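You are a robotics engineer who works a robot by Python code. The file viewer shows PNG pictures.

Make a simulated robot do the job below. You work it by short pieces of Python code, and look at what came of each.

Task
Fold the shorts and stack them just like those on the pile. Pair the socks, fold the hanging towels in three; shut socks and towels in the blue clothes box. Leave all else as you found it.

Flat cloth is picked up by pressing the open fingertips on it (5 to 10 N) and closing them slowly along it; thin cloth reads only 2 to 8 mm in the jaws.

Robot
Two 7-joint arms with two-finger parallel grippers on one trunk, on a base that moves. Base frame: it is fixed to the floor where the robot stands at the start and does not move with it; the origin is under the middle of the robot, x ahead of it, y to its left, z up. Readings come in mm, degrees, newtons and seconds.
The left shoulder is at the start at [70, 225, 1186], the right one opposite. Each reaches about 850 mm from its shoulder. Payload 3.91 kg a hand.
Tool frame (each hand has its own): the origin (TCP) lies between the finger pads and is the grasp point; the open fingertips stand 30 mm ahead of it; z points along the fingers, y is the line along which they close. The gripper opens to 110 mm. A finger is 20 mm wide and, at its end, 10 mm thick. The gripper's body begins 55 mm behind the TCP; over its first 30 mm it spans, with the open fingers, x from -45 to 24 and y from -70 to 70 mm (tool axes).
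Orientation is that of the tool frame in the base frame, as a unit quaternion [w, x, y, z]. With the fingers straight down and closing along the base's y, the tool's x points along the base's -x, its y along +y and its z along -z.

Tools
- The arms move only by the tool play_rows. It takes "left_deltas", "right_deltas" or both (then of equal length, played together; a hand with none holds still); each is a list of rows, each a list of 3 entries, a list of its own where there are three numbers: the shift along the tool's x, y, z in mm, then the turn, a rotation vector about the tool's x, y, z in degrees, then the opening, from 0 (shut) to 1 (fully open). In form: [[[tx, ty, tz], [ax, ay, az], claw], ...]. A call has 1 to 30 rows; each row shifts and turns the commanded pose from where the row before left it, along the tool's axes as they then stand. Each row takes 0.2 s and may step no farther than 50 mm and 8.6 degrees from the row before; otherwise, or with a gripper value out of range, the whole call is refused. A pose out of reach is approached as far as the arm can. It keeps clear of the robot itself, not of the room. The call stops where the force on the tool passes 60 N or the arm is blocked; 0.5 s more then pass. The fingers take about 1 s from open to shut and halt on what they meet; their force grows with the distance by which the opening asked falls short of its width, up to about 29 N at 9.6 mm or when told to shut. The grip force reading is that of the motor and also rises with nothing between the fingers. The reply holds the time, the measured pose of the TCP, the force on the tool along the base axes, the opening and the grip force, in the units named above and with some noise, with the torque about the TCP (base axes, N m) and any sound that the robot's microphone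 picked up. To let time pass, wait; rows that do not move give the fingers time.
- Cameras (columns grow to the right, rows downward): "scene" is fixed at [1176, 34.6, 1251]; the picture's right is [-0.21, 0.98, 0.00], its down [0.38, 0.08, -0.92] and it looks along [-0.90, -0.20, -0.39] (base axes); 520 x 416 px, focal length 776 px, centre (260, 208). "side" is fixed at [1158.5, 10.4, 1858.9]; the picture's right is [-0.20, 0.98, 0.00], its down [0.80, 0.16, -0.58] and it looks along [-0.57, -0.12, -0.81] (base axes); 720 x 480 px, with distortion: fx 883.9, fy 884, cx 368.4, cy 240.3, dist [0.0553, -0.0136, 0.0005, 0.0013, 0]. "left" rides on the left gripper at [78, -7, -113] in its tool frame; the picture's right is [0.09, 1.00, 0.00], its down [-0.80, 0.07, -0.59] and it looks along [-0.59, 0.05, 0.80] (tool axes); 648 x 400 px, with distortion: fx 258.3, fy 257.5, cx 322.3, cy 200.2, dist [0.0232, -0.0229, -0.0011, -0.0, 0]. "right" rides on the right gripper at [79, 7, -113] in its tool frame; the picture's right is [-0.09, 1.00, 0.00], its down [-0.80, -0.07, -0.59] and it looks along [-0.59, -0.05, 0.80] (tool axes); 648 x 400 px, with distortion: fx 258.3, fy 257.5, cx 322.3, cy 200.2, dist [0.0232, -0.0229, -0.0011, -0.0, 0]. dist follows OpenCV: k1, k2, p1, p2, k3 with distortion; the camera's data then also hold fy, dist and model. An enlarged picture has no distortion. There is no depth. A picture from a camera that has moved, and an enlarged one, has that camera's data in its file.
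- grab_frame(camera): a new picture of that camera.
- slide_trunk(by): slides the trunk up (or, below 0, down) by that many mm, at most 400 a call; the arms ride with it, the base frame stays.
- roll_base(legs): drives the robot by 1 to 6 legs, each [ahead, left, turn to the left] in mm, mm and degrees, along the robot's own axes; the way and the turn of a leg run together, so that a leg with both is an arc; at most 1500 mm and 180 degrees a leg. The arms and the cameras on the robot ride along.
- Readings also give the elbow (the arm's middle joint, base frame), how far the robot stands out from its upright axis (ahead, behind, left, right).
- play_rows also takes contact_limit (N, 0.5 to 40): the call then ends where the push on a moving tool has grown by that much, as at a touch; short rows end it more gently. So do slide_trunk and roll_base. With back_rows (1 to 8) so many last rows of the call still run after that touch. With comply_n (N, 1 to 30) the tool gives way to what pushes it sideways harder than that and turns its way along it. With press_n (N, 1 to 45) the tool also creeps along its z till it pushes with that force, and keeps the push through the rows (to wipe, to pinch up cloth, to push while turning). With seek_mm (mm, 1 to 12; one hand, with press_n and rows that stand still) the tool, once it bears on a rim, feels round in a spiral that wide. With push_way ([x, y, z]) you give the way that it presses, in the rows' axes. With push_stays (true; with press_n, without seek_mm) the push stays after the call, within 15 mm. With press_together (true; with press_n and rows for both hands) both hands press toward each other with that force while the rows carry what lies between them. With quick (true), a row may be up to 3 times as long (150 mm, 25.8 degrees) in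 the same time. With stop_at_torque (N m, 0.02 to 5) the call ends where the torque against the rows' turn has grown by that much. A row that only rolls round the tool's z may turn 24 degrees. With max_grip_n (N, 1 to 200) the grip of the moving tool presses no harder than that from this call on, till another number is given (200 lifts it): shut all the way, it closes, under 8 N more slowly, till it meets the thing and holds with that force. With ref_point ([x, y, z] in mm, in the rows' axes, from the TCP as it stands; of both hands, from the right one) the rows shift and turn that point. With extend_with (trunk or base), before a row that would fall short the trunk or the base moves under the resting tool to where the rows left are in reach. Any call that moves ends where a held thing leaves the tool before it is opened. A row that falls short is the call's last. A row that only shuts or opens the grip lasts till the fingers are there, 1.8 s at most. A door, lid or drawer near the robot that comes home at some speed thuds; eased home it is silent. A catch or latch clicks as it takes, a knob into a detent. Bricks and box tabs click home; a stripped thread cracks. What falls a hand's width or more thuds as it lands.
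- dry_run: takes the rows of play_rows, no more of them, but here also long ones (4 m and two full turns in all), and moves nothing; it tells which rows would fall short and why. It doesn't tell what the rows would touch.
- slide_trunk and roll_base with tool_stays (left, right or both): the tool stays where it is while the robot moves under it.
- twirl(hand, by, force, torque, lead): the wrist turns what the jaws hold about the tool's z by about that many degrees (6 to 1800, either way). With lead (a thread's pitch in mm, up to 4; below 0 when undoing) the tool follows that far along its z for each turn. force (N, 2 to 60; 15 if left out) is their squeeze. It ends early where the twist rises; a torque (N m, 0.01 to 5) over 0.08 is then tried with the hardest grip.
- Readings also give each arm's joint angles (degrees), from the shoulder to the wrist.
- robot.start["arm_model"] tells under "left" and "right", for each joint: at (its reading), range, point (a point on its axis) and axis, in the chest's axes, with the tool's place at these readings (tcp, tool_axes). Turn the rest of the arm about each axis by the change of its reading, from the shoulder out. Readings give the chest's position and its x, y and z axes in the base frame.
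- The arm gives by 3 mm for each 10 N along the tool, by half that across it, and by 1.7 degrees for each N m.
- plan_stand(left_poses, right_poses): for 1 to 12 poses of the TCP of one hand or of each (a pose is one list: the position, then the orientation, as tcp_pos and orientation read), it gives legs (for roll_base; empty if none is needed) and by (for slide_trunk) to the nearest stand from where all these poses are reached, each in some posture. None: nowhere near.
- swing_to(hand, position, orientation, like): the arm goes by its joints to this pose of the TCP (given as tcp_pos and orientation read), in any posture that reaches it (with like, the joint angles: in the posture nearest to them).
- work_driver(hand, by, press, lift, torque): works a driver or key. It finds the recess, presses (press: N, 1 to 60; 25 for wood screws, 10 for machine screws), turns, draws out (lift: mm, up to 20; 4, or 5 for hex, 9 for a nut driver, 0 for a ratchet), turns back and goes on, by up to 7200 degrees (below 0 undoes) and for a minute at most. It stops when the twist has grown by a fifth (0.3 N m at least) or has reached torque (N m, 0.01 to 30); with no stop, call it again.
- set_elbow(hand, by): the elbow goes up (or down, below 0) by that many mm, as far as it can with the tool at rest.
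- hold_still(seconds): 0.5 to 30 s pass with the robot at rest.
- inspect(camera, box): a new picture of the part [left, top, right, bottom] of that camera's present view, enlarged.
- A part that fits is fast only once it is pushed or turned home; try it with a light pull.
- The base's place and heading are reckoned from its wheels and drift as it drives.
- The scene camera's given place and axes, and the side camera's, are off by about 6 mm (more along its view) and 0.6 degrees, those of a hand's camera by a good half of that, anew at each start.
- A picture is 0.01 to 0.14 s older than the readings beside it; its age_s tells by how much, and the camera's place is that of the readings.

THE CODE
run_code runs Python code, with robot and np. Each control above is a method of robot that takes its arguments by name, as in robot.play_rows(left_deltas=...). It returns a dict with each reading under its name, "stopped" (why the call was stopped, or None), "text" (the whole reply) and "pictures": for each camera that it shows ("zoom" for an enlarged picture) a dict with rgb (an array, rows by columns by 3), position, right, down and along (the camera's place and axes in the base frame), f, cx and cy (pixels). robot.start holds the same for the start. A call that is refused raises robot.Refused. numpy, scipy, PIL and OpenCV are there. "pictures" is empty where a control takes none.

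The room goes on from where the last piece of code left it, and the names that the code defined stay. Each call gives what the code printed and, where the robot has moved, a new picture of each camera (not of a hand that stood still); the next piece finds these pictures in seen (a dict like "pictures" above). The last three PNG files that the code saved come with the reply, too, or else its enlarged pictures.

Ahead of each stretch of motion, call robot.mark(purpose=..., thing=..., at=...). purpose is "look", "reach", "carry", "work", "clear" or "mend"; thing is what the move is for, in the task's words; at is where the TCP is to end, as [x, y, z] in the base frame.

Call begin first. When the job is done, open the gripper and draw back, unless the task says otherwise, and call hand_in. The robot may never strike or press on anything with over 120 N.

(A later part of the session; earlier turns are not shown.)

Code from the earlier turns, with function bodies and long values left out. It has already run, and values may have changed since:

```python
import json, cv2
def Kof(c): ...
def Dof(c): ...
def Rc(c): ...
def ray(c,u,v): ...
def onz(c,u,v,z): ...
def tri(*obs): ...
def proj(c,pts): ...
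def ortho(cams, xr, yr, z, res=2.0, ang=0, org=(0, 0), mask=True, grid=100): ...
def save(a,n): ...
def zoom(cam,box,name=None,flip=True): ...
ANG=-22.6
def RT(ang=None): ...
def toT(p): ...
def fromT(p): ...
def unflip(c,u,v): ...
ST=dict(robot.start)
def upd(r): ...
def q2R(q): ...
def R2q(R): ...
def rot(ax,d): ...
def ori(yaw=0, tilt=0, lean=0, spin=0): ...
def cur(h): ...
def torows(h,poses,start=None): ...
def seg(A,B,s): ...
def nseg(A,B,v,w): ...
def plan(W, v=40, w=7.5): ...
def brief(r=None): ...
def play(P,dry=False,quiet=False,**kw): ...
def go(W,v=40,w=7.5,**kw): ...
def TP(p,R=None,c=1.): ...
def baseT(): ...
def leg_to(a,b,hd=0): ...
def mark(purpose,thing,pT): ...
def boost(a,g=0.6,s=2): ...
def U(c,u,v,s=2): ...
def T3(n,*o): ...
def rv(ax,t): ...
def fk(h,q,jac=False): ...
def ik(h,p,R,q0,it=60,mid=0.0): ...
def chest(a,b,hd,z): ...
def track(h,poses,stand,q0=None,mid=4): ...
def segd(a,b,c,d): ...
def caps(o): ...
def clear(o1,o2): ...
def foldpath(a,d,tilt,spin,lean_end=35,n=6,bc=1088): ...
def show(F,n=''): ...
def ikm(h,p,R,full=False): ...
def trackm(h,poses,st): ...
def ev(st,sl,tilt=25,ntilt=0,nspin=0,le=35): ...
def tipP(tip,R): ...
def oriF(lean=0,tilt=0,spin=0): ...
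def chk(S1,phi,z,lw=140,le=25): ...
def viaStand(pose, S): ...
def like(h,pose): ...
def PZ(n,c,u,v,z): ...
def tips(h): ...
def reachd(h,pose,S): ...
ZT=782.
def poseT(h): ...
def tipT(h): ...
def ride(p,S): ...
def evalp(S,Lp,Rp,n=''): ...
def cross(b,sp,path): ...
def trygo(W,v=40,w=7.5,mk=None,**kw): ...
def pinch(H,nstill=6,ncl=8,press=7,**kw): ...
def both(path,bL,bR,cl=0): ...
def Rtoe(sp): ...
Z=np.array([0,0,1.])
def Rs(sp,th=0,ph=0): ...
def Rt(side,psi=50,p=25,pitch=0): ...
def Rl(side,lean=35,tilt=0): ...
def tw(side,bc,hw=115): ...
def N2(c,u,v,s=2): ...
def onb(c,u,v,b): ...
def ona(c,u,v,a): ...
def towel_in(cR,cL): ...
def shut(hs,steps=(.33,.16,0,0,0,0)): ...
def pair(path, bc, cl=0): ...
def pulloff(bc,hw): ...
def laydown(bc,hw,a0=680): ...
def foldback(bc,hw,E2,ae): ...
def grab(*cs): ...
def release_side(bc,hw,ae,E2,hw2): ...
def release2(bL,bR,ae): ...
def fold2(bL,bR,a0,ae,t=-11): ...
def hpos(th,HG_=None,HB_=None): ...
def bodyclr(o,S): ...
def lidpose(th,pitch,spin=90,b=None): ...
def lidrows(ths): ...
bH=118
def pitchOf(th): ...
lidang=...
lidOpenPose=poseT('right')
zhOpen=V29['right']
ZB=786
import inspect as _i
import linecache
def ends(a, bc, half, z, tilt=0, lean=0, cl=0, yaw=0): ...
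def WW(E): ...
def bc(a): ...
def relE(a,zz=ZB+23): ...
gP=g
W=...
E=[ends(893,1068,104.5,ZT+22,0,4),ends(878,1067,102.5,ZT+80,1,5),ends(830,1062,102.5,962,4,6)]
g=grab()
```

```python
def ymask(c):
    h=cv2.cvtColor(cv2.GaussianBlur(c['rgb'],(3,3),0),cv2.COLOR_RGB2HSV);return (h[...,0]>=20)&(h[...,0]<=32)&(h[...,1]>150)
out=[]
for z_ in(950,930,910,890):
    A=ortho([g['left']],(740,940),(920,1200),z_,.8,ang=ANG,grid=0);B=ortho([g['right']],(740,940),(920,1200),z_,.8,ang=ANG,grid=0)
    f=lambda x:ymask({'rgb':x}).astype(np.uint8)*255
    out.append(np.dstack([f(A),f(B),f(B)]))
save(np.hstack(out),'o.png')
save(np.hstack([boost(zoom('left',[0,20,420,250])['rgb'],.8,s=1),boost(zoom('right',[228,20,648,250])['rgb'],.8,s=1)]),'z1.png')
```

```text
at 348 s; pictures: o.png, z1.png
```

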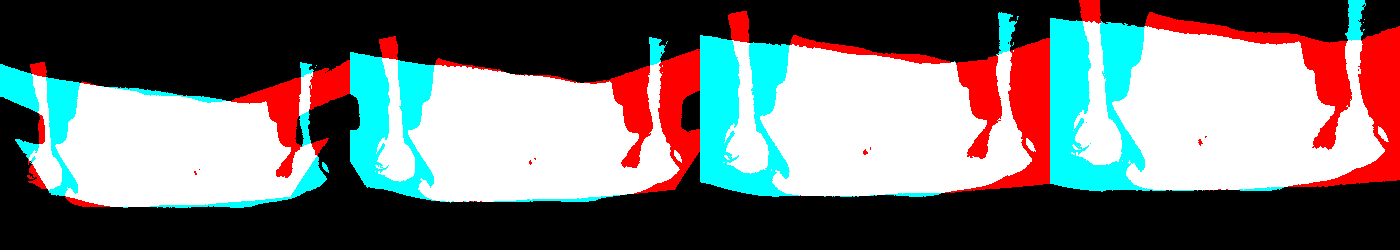

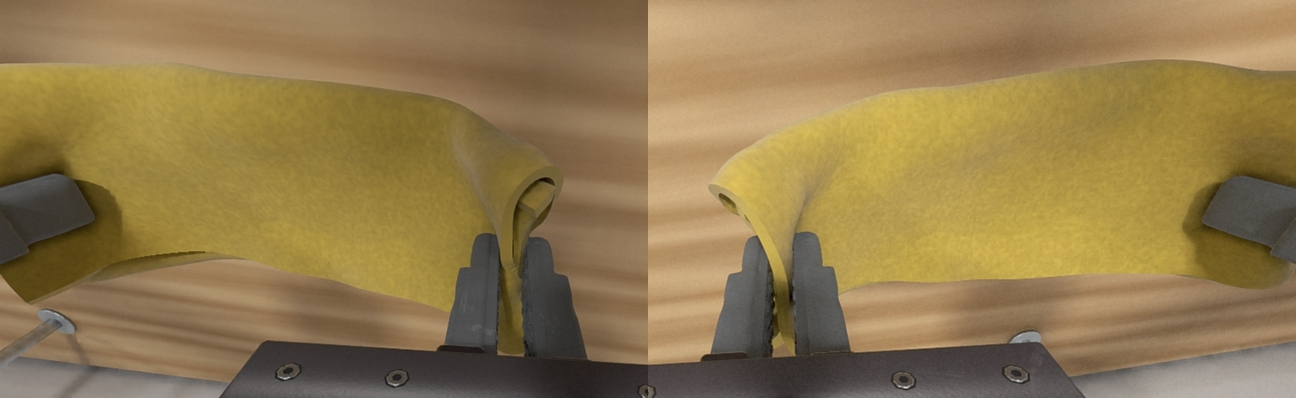

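```python
mark('carry','towel (yellow, into the blue box)',[793,166,988])
r=upd(robot.roll_base(legs=[leg_to(262,166,1)]));brief(r);print(baseT())
g=grab()
save(np.hstack([ortho([g['left']],(660,1020),(60,380),883,.6,ang=ANG,grid=50),ortho([g['right']],(660,1020),(-100,220),883,.6,ang=ANG,grid=50)]),'o.png')
```

```text
t=352.9 stopped=None base=[298.2, 34.7, -21.4] chestz=1184.4 out=[570.0, 260.0, 430.0, 430.0]
 left: T[790.7 261.8 987.2] z[  7. -10. -99.] x[-100.   -3.   -7.] F[-0.4 -0.1 -0.6] open 9.6 grip 24.4 J[112.9, 28.4, -109.6, 92.7, -73.5, 18.4, 154.9] elb[ 580.1  505.9 1285. ]
 right: T[794.4  51.2 988.2] z[  6.  10. -99.] x[-100.   -1.   -6.] F[ 0.3  1.2 -0.6] open 7.8 grip 22.5 J[113.1, 29.4, -109.7, 93.2, -73.9, 18.5, 155.0] elb[ 593.9 -201.2 1285. ]
(array([262. , 146.6]), 1.2000000000000028)
at 353 s; pictures: scene, right, left, side, o.png
```

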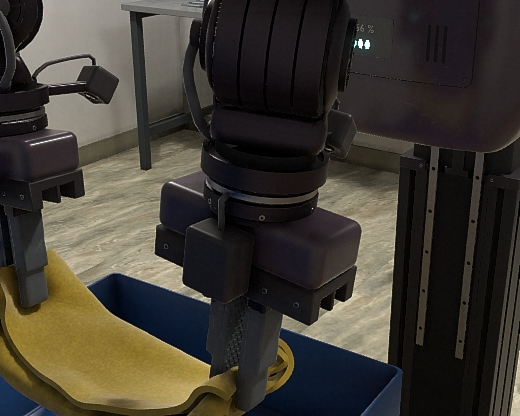

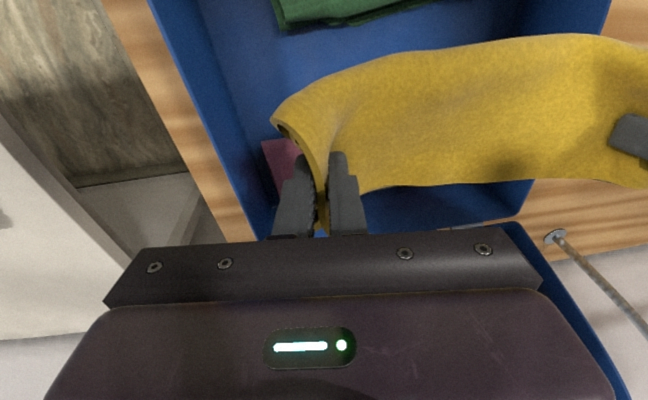

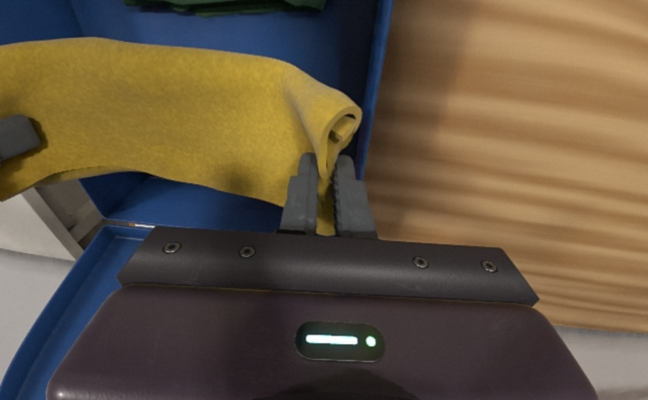

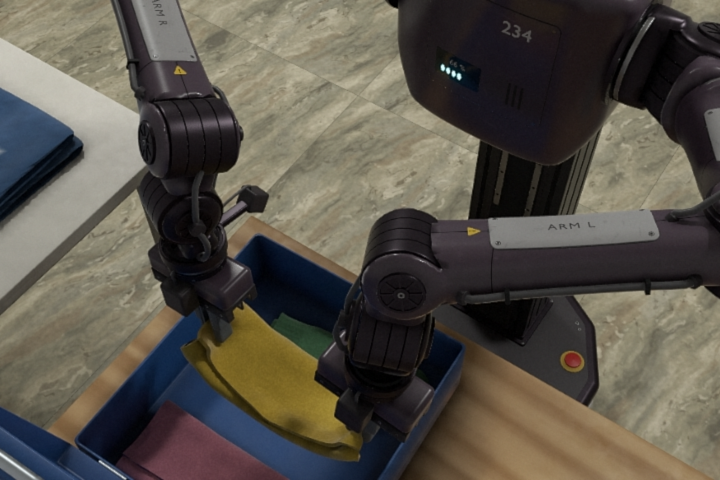

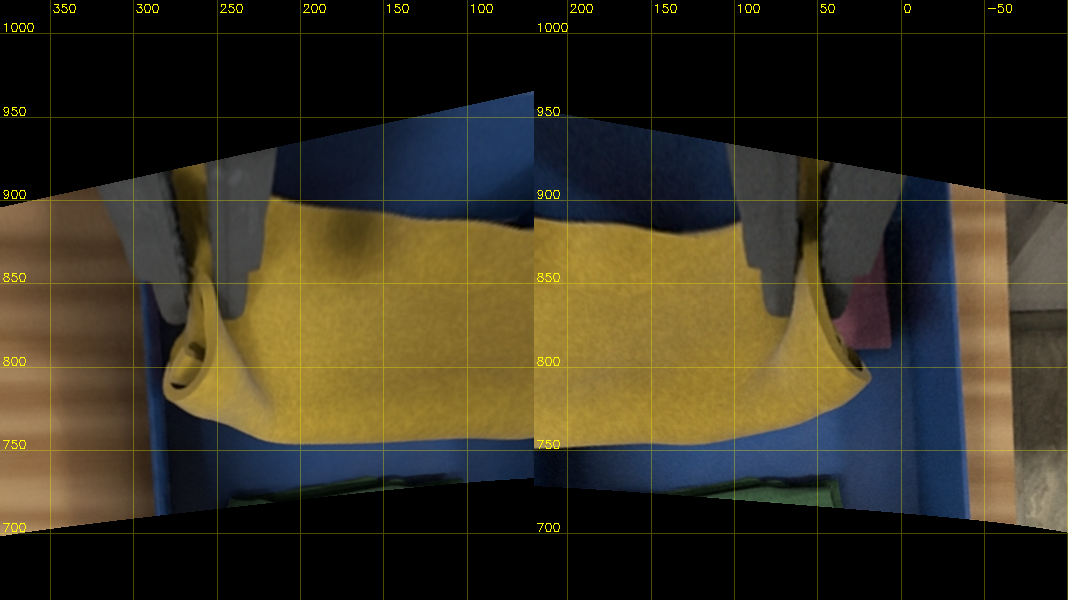

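```python
PZ('pink near-right corner',g['right'],261,141,ZB+12)
for u_,v_ in[(281,31),(335,25),(375,13)]: PZ('sock R',g['right'],u_,v_,ZB+5)
for u_,v_ in[(322,12),(200,17),(155,14)]: PZ('sock L',g['left'],u_,v_,ZB+5)
print(toT(onz(gP['right'],293,57,ZB+12)))
save(np.hstack([ortho([g['left']],(660,900),(60,320),ZB+6,.5,ang=ANG,grid=20),ortho([g['right']],(660,900),(-60,200),ZB+6,.5,ang=ANG,grid=20)]),'o.png')
```

```text
pink near-right corner [852.3  -9.4 798. ]
sock R [742.7  35.  791. ]
sock R [742.4  88.7 791. ]
sock R [736.1 128.4 791. ]
sock L [729.5 233.2 791. ]
sock L [747.7 111.1 791. ]
sock L [750.3  63.7 791. ]
[845.6 -11.1 798. ]
at 353 s; pictures: o.png
```

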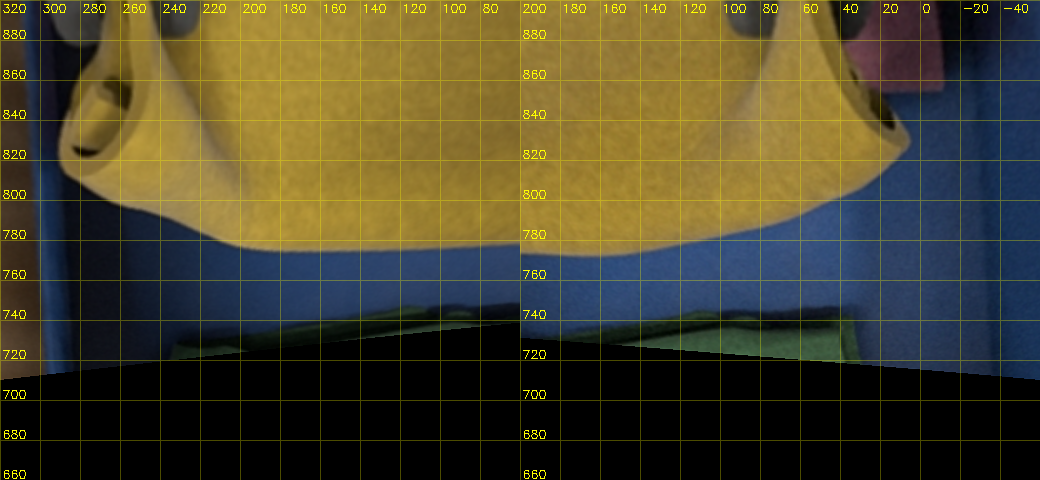

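```python
yb=3.5
def bc(a): return 128.4+(a-795)*np.tan(np.radians(yb))
E=[ends(799,bc(799)+3,104,925,3,5,0,2.8),ends(802,bc(802),105,875,2,3,0,yb),ends(801,bc(801),106,ZB+48,1,1,0,yb),ends(794,bc(794),107.5,ZB+23,0,0,0,yb)]
r=trygo(WW(E),v=[18,22,15,8],mk=('carry','towel (yellow, into the blue box)'))
print(tipT('left'),tipT('right'))
```

```text
13 rows: every row is in reach
t=356.7 stopped=None base=[298.2, 34.6, -21.4] chestz=1185.1 out=[580.0, 260.0, 370.0, 420.0]
 left: T[788.5 235.2 839.1] z[   0.   -0. -100.] x[-100.   -6.   -0.] F[-0.  -2.8  0.1] open 9.6 grip 24.4 J[96.9, 16.4, -116.2, 80.8, -66.7, 10.1, 157.1] elb[ 619.2  448.4 1212. ]
 right: T[801.8  20.7 838.8] z[   0.    0. -100.] x[-100.   -6.   -0.] F[-1.2  2.4  0.5] open 7.8 grip 22.3 J[98.1, 24.8, -118.2, 83.3, -65.8, 9.9, 146.7] elb[ 619.6 -179.7 1215. ]
  > left joints allow a turn about the tool's z of: [350.0, -20.0]
  > right joints allow a turn about the tool's z of: [30.0, -330.0]
[788.5 235.  809.1] [801.8  20.9 808.8]
at 357 s; pictures: scene, right, left, side
```

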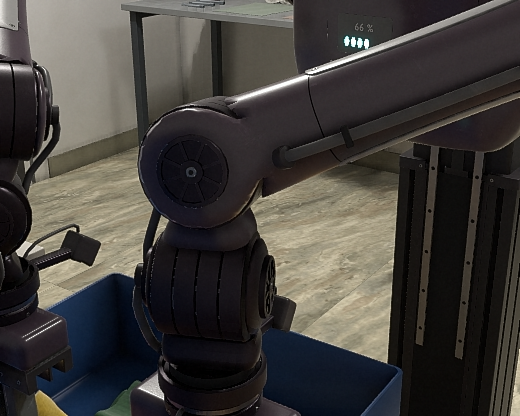

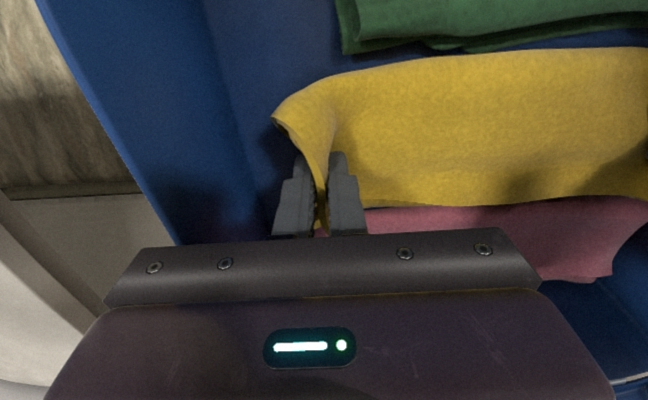

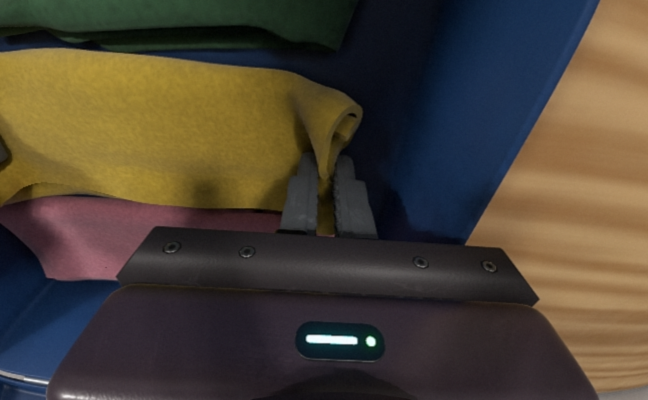

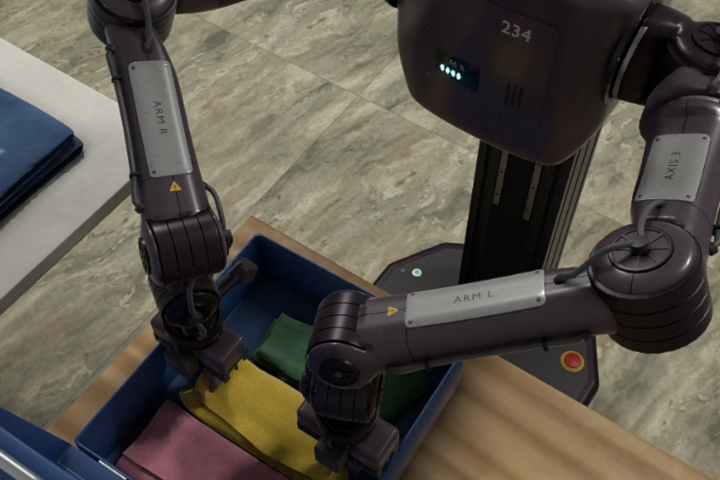

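```python
def relE(a,zz=ZB+23):
    return [ends(a,bc(a),h_,zz+dz,0,0,c_,yb) for h_,dz,c_ in[(107.5,0,.14),(109,0,.24),(113,0,.33),(118,0,.36),(122,0,.36),(123,2,.36),(123,12,.36),(123,30,.36),(123,55,.38)]]
r=trygo(WW(relE(794)),v=40,mk=('clear','towel (yellow)'))
g=grab()
save(np.hstack([boost(g['left']['rgb'],.7,1),boost(g['right']['rgb'],.7,1)]),'z1.png')
save(boost(zoom('side',[60,270,460,480])['rgb'],.7,1),'z2.png')
```

```text
9 rows: every row is in reach
t=359.2 stopped=None base=[298.2, 34.6, -21.4] chestz=1183.5 out=[590.0, 260.0, 390.0, 430.0]
 left: T[787.2 251.2 893.9] z[  -0.    1. -100.] x[-100.   -6.    0.] F[-0.2  0.  -0.3] open 42.0 grip 0.1 J[103.4, 20.2, -114.1, 85.5, -71.7, 13.7, 157.4] elb[ 608.4  466.6 1242. ]
 right: T[802.1   5.8 893.6] z[  -1.   -0. -100.] x[-100.   -6.    1.] F[-0.1  1.  -1.5] open 42.6 grip 0.0 J[105.7, 27.5, -118.3, 87.1, -70.0, 14.7, 146.7] elb[ 607.9 -193.2 1249. ]
  > left joints allow a turn about the tool's z of: [340.0, -20.0]
  > right joints allow a turn about the tool's z of: [30.0, -330.0]
at 359 s; pictures: scene, right, left, side, z1.png, z2.png
```

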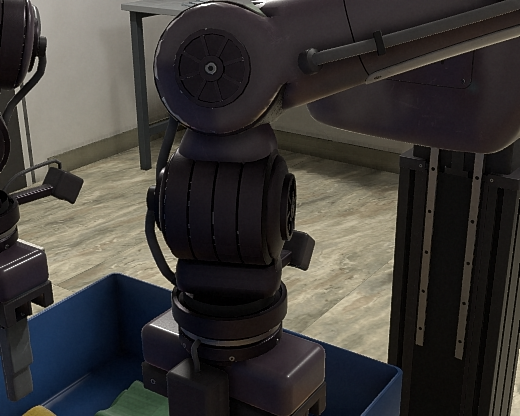

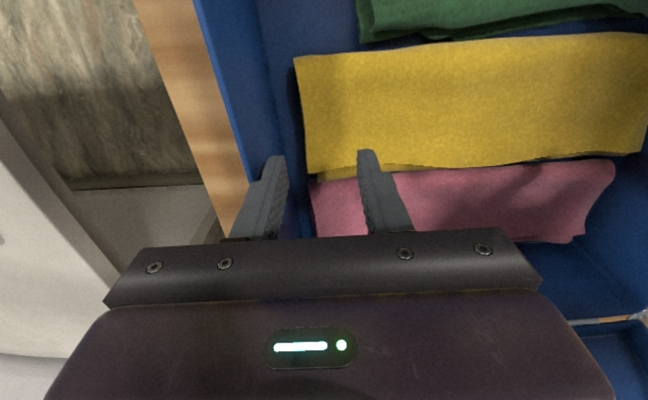

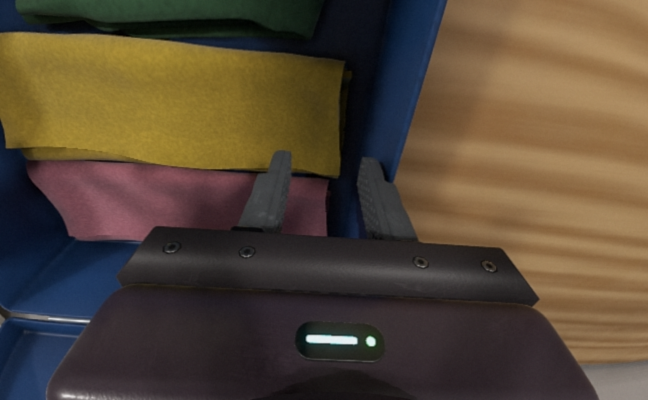

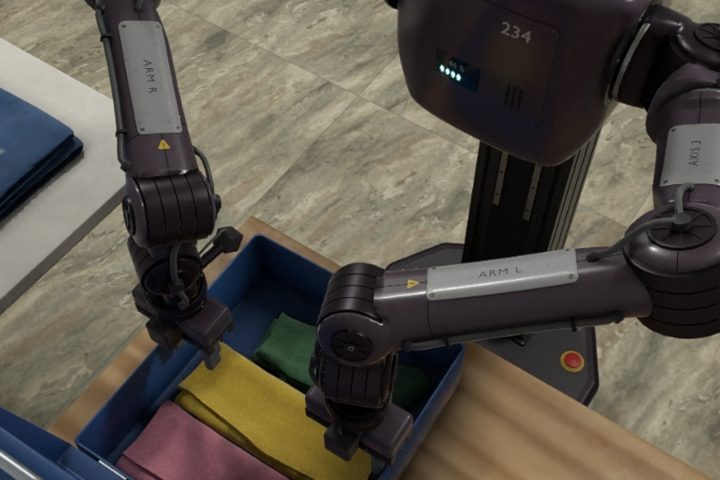

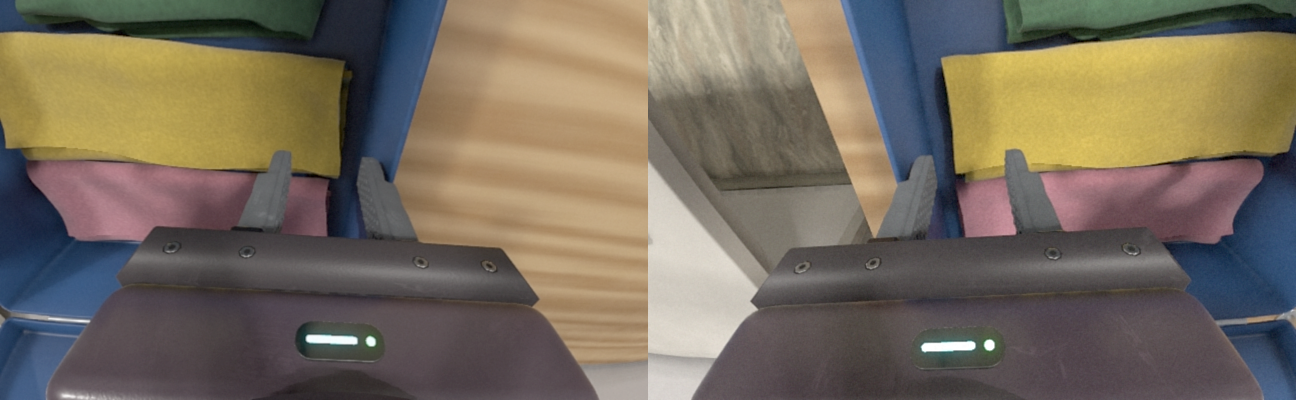

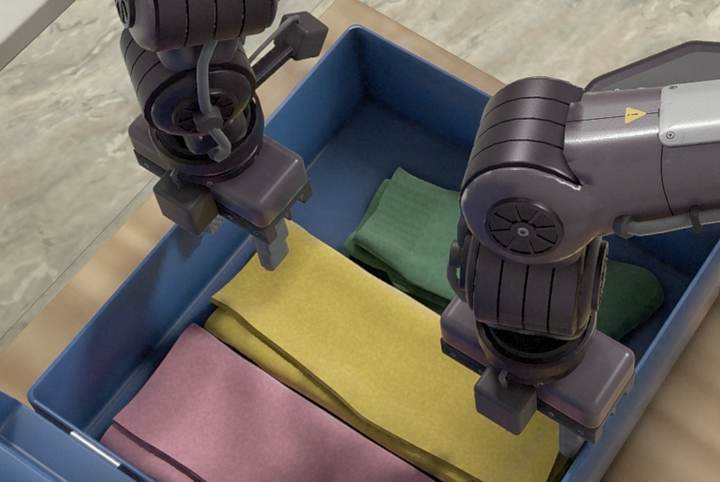

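```python
print(ST['trunk travel left (down, up)'])
HG=np.array([951+7+13,883.]);HB=np.array([559.5+7+13,895.5]);yb=3.7
def lidpose(th,pitch,spin=90):
    R=rot('z',yb)@oriF(0,90-pitch,spin);a,z=hpos(th);return (np.array([a,bH+np.tan(np.radians(yb))*(a-HB[0]),z])-R[:,2]*14,R)
bH=117
print(lidpose(101,30)[0])
def pitchOf(th): return 68+(28-68)*min(th,100)/105
for dz in(0,100,180):
    p,R=lidpose(101,30)
    L=[TP(np.array([820,20,1000-dz*0.5]),oriF(0,20,45),.3),TP(p-R[:,2]*80-Z*dz,R,.24)]+[TP(lidpose(t,pitchOf(t))[0]-Z*dz,lidpose(t,pitchOf(t))[1],.24) for t in np.linspace(101,0,16)]
    LL=[TP(np.array([760,330,1000]),oriF(0,5,-20),.4)]+[TP(np.array([700,480,1020]),oriF(0,5,-50),.4)]*17
    r=robot.dry_run(right_deltas=torows('right',L),left_deltas=torows('left',LL));print(dz,r['text'])
```

```text
[-680.0, 260.0]
[1045.9  147.2 1271.9]
0 right hand would fall short: row 15, 16, 17, 18 (row 15: the arm would meet the robot's body; short by 41.0 mm and 2.0 degrees; another posture of the arm reaches the last pose; with extend_with the robot looks for a place from which the rows are in reach)
100 every row is in reach
180 every row is in reach
at 359 s; pictures: scene, side
```

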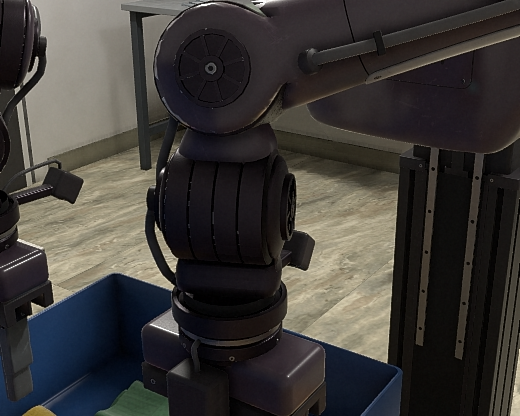

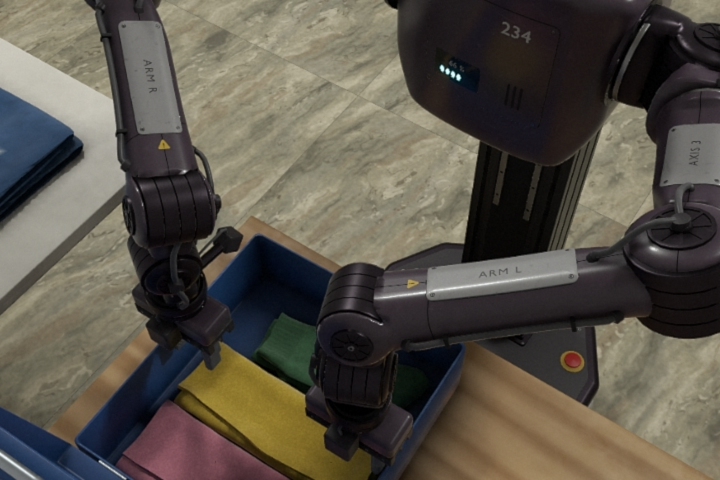

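```python
mark('clear','towel (yellow)',poseT('right')[0]+Z*150)
r=upd(robot.slide_trunk(by=150));brief(r)
p,R=lidpose(101,30)
W={'right':[TP(np.array([835,40,1175]),oriF(0,28,48),.32),TP(p-R[:,2]*85,R,.22)],
   'left':[TP(np.array([745,385,1065]),oriF(0,3,-25),.45),TP(np.array([690,460,1070]),oriF(0,5,-50),.5)]}
r=trygo(W,v=[36,30],w=8,mk=('reach','blue clothes box (lid handle)','right'))
g=grab('right')
zh2=zoom('right',[220,40,440,220]);save(boost(zh2['rgb'],.8,1),'z1.png');save(boost(zhOpen['rgb'],.8,1),'z0.png')
```

```text
t=361.6 stopped=None base=[298.2, 34.6, -21.4] chestz=1336.0 out=[590.0, 260.0, 390.0, 430.0]
 left: T[ 786.8  250.6 1043.1] z[  -0.    1. -100.] x[-100.   -6.    0.] F[ 0.8  0.7 -1.1] open 42.0 grip 0.1 J[103.4, 20.0, -114.8, 85.8, -70.9, 13.7, 157.8] elb[ 608.8  465.7 1395. ]
 right: T[ 802.6    5.7 1042.7] z[  -0.   -0. -100.] x[-100.   -6.    0.] F[-0.7  1.4  0.3] open 42.6 grip 0.0 J[105.0, 27.7, -117.8, 87.0, -70.1, 14.1, 146.6] elb[ 609.2 -193.7 1398. ]
15 rows: every row is in reach
t=365.9 stopped=None base=[298.2, 34.6, -21.4] chestz=1334.2 out=[740.0, 260.0, 570.0, 320.0]
 left: T[ 689.2  460.4 1070.1] z[   8.    0. -100.] x[-64.  77.  -5.] F[ 0.2  0.7 -0.7] open 56.0 grip 0.1 J[124.3, 64.0, -130.8, 117.6, -71.8, 4.4, 88.4] elb[ 449.6  639.9 1405. ]
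 right: T[ 969.9  143.8 1315.7] z[ 87.   5. -49.] x[   6. -100.    1.] F[ 0.3  2.1 -1.8] open 24.4 grip 0.0 J[131.1, 8.1, -125.2, 81.5, -48.1, -13.4, 72.7] elb[ 573.4  -97.1 1522. ]
  > left joints allow a turn about the tool's z of: [260.0, -80.0]
  > right joints allow a turn about the tool's z of: [290.0, -260.0]
at 366 s; pictures: scene, right, left, side, z1.png, z0.png
```

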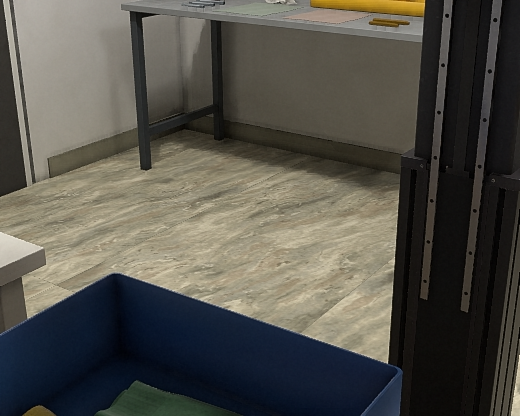

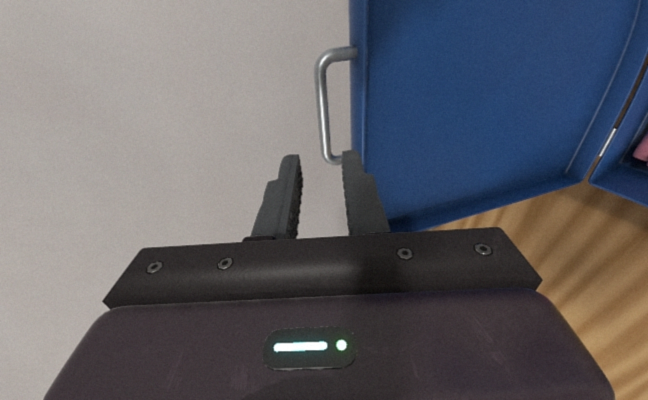

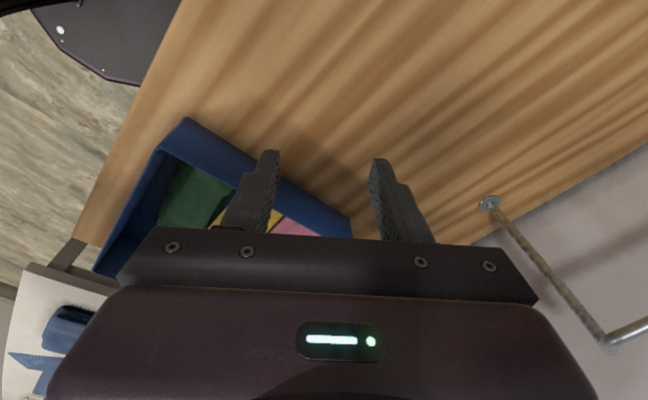

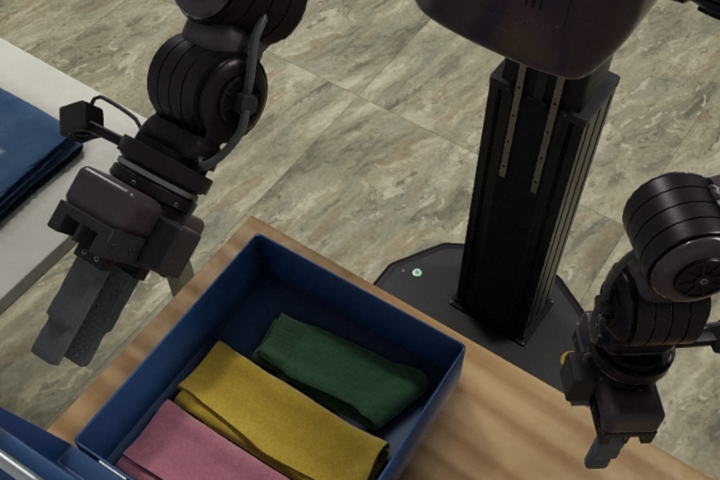

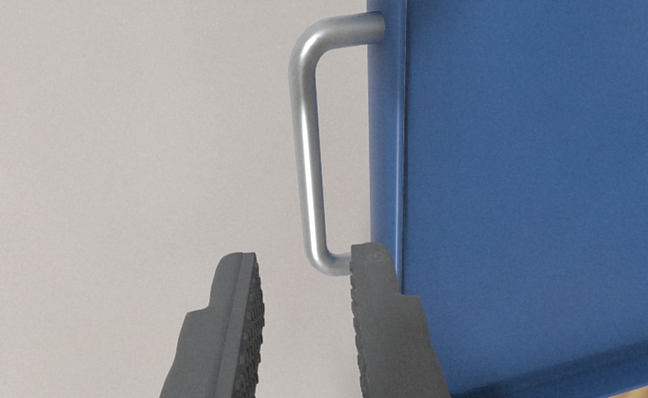

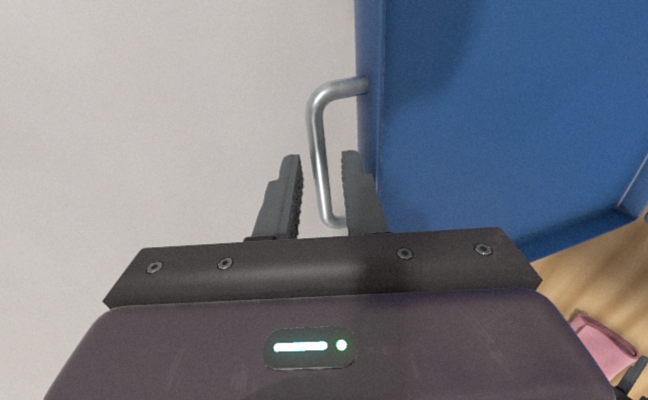

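```python
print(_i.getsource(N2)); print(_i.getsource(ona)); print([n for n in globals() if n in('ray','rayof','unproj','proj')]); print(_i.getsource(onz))
p0,R0_=lidOpenPose
save(boost(zhOpen['rgb'][60:250,270:400],.8,4),'z0.png');save(boost(g['right']['rgb'][20:190,280:410],.8,4),'z1.png')
```

```text
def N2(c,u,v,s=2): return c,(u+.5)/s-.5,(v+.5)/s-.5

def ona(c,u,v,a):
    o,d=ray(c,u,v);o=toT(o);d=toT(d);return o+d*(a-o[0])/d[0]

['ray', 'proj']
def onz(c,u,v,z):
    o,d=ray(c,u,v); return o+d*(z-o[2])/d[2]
at 366 s; pictures: z0.png, z1.png
```

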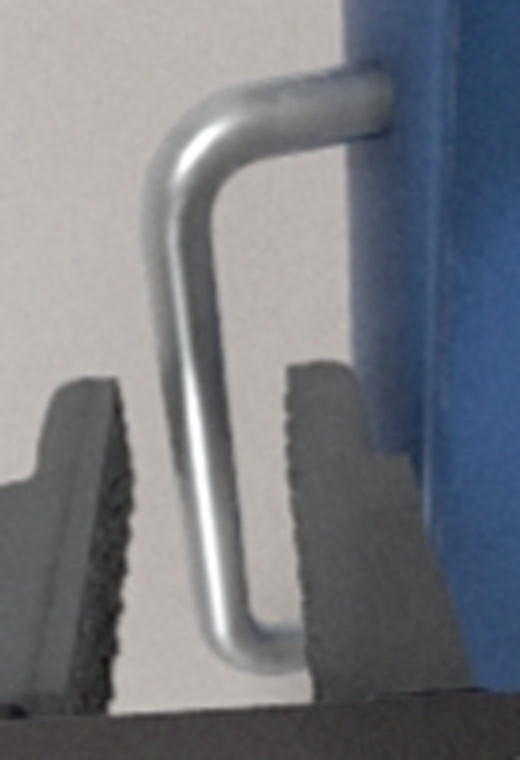

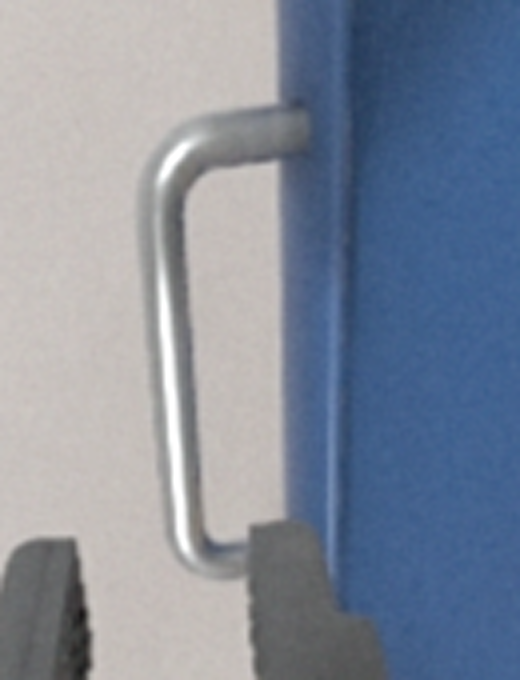

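```python
def px(c,x,y,x0,y0): return c,x0+(x+.5)/4-.5,y0+(y+.5)/4-.5
def rT(c,u,v): o,d=ray(c,u,v);return toT(o),toT(d)
def onplane(o,d,p,n): return o+d*np.dot(p-o,n)/np.dot(d,n)
nO=rot('z',1.5)@np.array([.87,0,-.49]);pb=p0+R0_[:,2]*17
A=onplane(*rT(*px(zhOpen,168,140,270,60)),pb,nO);B=onplane(*rT(*px(zhOpen,232,655,270,60)),pb,nO)
print(A,B,np.linalg.norm(A-B),(A+B)/2,pb)
Lh=np.linalg.norm(A-B)
o1,d1=rT(*px(g['right'],158,147,280,20));o2,d2=rT(*px(g['right'],189,563,280,20))
for yw in(2.7,3.7,4.7):
    dv=rot('z',yw)@np.array([0,Lh,0]);s=np.linalg.lstsq(np.c_[-d1,d2],dv,rcond=None)[0]
    A2=o1+d1*s[0];B2=o2+d2*s[1];print(yw,A2,B2,(A2+B2)/2)
print(lidpose(101,30)[0]+lidpose(101,30)[1][:,2]*14)
save(ortho([g['right']],(880,1060),(-60,340),883,.5,ang=ANG,grid=20),'o.png')
```

```text
[1046.2   85.1 1265.2] [1043.7  167.8 1264.6] 82.77653241504841 [1045.   126.4 1264.9] [1044.3  130.3 1263.9]
2.7 [1054.7   97.8 1267.8] [1050.7  180.4 1267.7] [1052.7  139.1 1267.8]
3.7 [1056.2   98.1 1267. ] [1051.1  180.7 1267.5] [1053.6  139.4 1267.3]
4.7 [1057.6   98.4 1266.3] [1051.4  180.9 1267.3] [1054.5  139.6 1266.8]
[1058.   147.9 1264.9]
at 366 s; pictures: o.png
```

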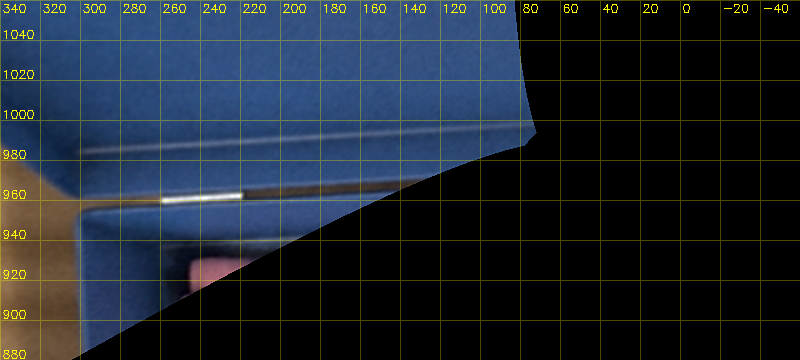

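```python
HG=np.array([967.3,883.5]);HB=np.array([574.6,896.]);yb=3.4;bH=112.5
p,R=lidpose(101,30);print(p+R[:,2]*14)
W={'right':[TP(p-R[:,2]*42,R,.22),TP(p,R,.22)]}
r=trygo(W,v=[15,9],mk=('reach','blue clothes box (lid handle)'))
g=grab('right')
save(np.hstack([boost(zhOpen['rgb'][60:250,270:400],.8,3),boost(g['right']['rgb'][60:250,270:400],.8,3)]),'z1.png')
if r and abs(np.array(ST['right_wrist_force'])).max()<6:
    mark('work','blue clothes box (grip the handle)',p)
    r=play({'right':[(*cur('right'),0)]*3},max_grip_n=14)
```

```text
[1054.5  141.  1266.6]
8 rows: every row is in reach
t=368.0 stopped=None base=[298.2, 34.6, -21.4] chestz=1335.2 out=[820.0, 260.0, 570.0, 310.0]
 left: T[ 688.9  460.7 1070. ] z[   9.   -0. -100.] x[-64.  77.  -6.] F[-1.7  0.3 -1.7] open 56.0 grip 0.1 J[124.2, 64.1, -130.9, 117.7, -71.7, 4.2, 88.4] elb[ 449.6  639.9 1406. ]
 right: T[1041.7  141.  1273.5] z[ 86.   5. -50.] x[   6. -100.   -0.] F[ 1.7  2.  -2.9] open 24.4 grip 0.1 J[117.0, 5.0, -122.7, 62.2, -42.7, -13.6, 59.6] elb[ 611.4  -79.1 1462. ]
  > right joints allow a turn about the tool's z of: [270.0, -250.0]
t=369.8 stopped=None base=[298.2, 34.7, -21.4] chestz=1335.1 out=[810.0, 260.0, 570.0, 310.0]
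 left: T[ 689.1  460.8 1070. ] z[   9.   -0. -100.] x[-64.  77.  -6.] F[-1.5  0.3 -1.6] open 56.0 grip 0.0 J[124.2, 64.1, -130.9, 117.7, -71.7, 4.3, 88.4] elb[ 449.6  639.9 1406. ]
 right: T[1042.   141.4 1272.8] z[ 86.   5. -51.] x[   6. -100.   -1.] F[-0.3  2.  -2.4] open 9.9 grip 13.2 J[116.8, 4.9, -122.5, 61.9, -42.8, -13.3, 59.7] elb[ 612.3  -78.8 1461. ]
  > right joints allow a turn about the tool's z of: [270.0, -250.0]
at 370 s; pictures: scene, right, side, z1.png
```

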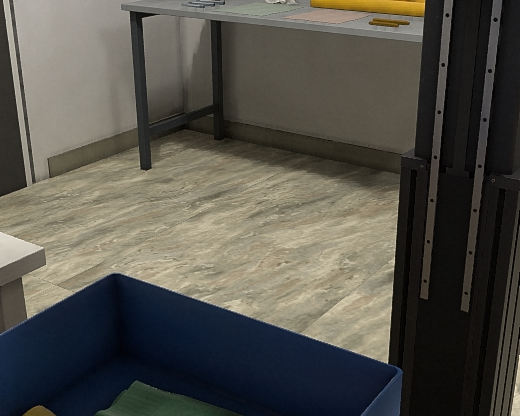

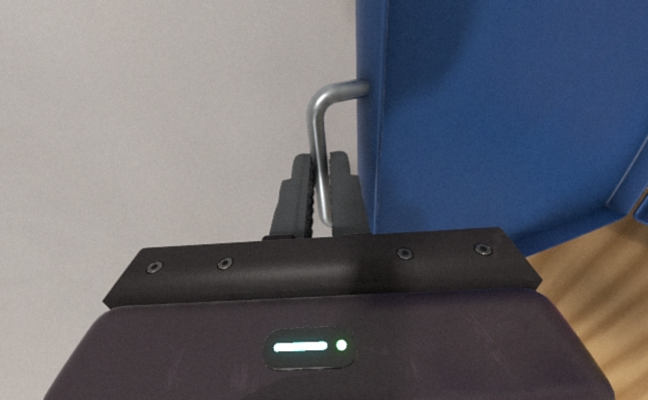

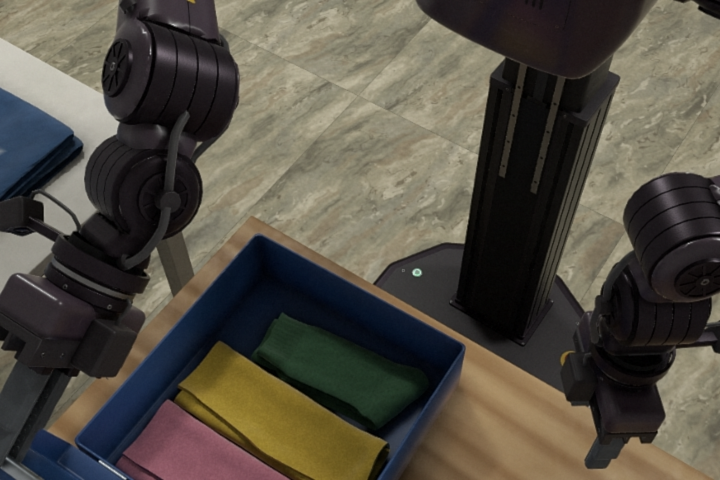

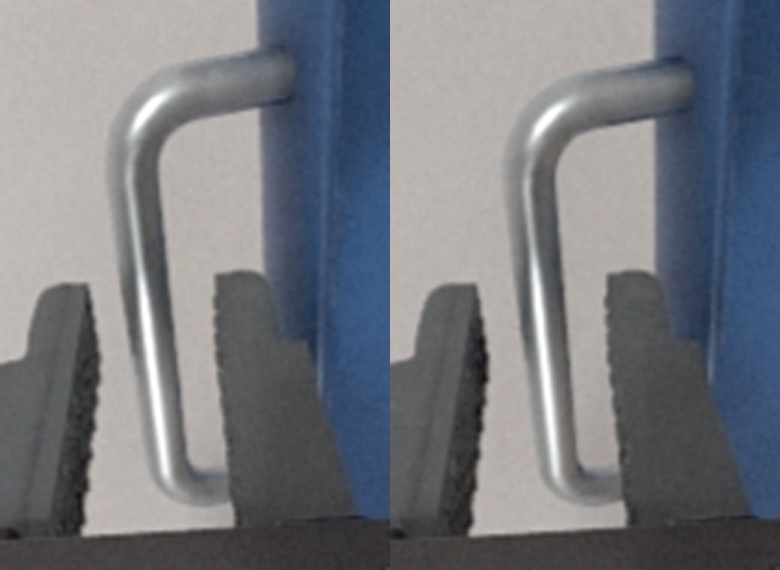

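```python
st=np.array([.7,1.5,2.5,3.5]+[4.2]*18+[3.8,3.3,2.8,2.2,1.6]);ths=101-np.cumsum(st);print(len(ths),ths[-1])
P=lidrows(list(ths))
r=play(P,dry=True)
if 'every row is in reach' in r['text']:
    mark('work','blue clothes box (shut the lid)',lidpose(ths[-1],pitchOf(ths[-1]))[0])
    r=play(P);print(lidang())
```

```text
27 3.499999999999986
27 rows: every row is in reach
t=375.6 stopped=None base=[298.2, 34.7, -21.4] chestz=1334.3 out=[490.0, 260.0, 570.0, 280.0]
 left: T[ 689.2  461.1 1070.1] z[   9.   -0. -100.] x[-64.  77.  -6.] F[-0.3 -0.3  0.1] open 56.0 grip 0.1 J[124.2, 63.8, -130.8, 117.5, -71.7, 4.5, 88.4] elb[ 450.9  639.4 1406. ]
 right: T[572.6 109.2 932.1] z[ 40.   3. -91.] x[   7. -100.    0.] F[ 0.   5.2 -0.9] open 9.9 grip 12.7 J[99.4, -3.9, -133.8, 125.6, -60.4, -36.6, 122.6] elb[ 635.1  -34.6 1370. ]
  > right joints allow a turn about the tool's z of: [60.0, -80.0]
(np.float64(3.4337085550595847), np.float64(390.7000366657096))
at 376 s; pictures: scene, right, side
```

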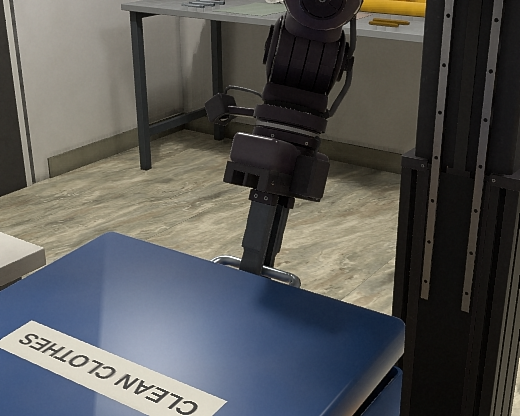

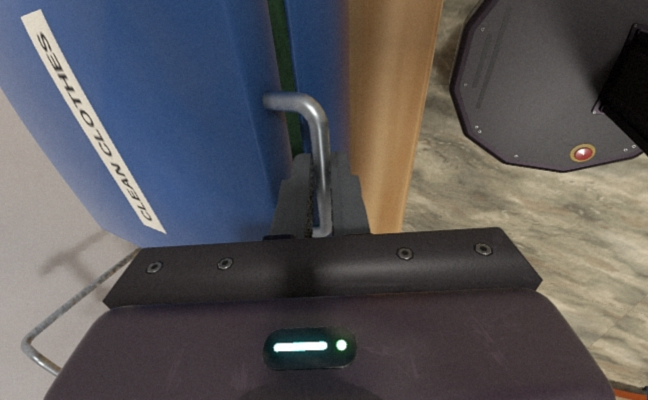

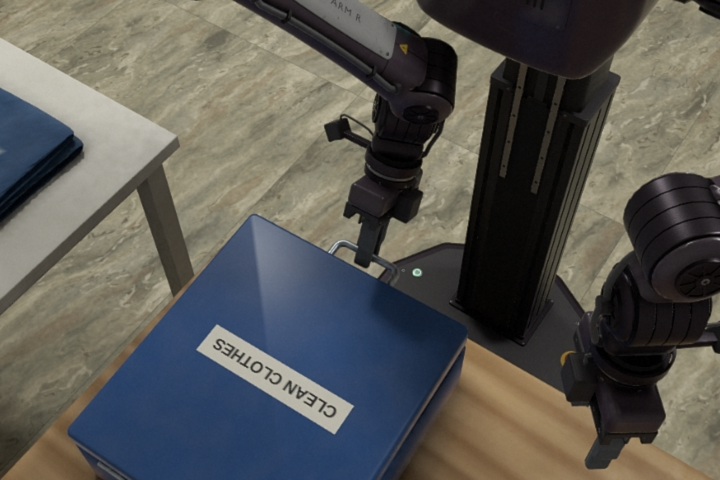

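```python
def lidpose2(th):
    p,R=lidpose(th,pitchOf(max(th,0)));return p+[1.5,-2.5,0],R
ths=[2.8,2.1,1.4,.8,.3,-.1,-.5,-.8,-1.1]
mark('work','blue clothes box (ease the lid home)',lidpose2(-.5)[0])
r=play({'right':[TP(*lidpose2(t),0) for t in ths]},contact_limit=6);print(lidang());print(r['text'][:600])
save(boost(zoom('right',[220,0,420,240])['rgb'],.8,1),'z1.png');save(boost(zoom('scene',[300,280,460,416])['rgb'],.7,1),'z2.png')
```

```text
t=377.3 stopped=stopped in row 6 (right hand): the force on the tool changed by as much as was asked; the commanded pose now lies on the row's line, as far along as the tool got base=[298.2, 34.6, -21.4] chestz=1334.4 out=[490.0, 260.0, 570.0, 290.0]
 left: T[ 689.1  461.1 1070.1] z[   9.   -0. -100.] x[-64.  77.  -6.] F[-0.6  0.1 -0.7] open 56.0 grip 0.0 J[124.2, 63.9, -130.8, 117.5, -71.7, 4.4, 88.4] elb[ 450.  639. 1406.]
 right: T[571.9 109.3 913. ] z[ 38.   2. -93.] x[   5. -100.    1.] F[ 2.   2.8 -1.9] open 9.9 grip 13.6 J[96.7, -3.6, -135.6, 122.6, -57.7, -36.5, 120.0] elb[ 637.1  -37.  1355. ]
  > right joints allow a turn about the tool's z of: [70.0, -80.0]
  > stopped in row 6 (right hand): the force on the tool changed by as much as was asked; the commanded pose now lies on the row's line, as far along as the tool got
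(np.float64(0.6048172192161204), np.float64(390.4365327569093))
clock: 377.3
left_tcp_pos: [813.4, 160.9, 1070.1]
left_orientation: [0.042, 0.592, 0.805, 0.01]
left_wrist_force: [-0.5, 0.3, -0.7]
left_wrist_torque: [-0.29, -0.06, -0.08]
left_opening: 56.0
left_grip_force: 0.0
left_joint angles: [124.2, 63.9, -130.8, 117.5, -71.7, 4.4, 88.4]
left_elbow: [661.0, 417.0, 1406.0]
right_tcp_pos: [570.0, -118.9, 913.0]
right_orientation: [0.109, -0.567, 0.801, -0.159]
right_wrist_force: [2.9, 1.8, -1.9]
right_wrist_torque: [-0.35, 0.08, 0.5]
right_opening: 9.9
right_grip_force: 13.6
right_joint angles: [96.7, -3.6, -135.6, 122.6, -57.7, -36.5, 120.0]
right_elbow:
at 377 s; pictures: scene, right, side, z1.png, z2.png
```

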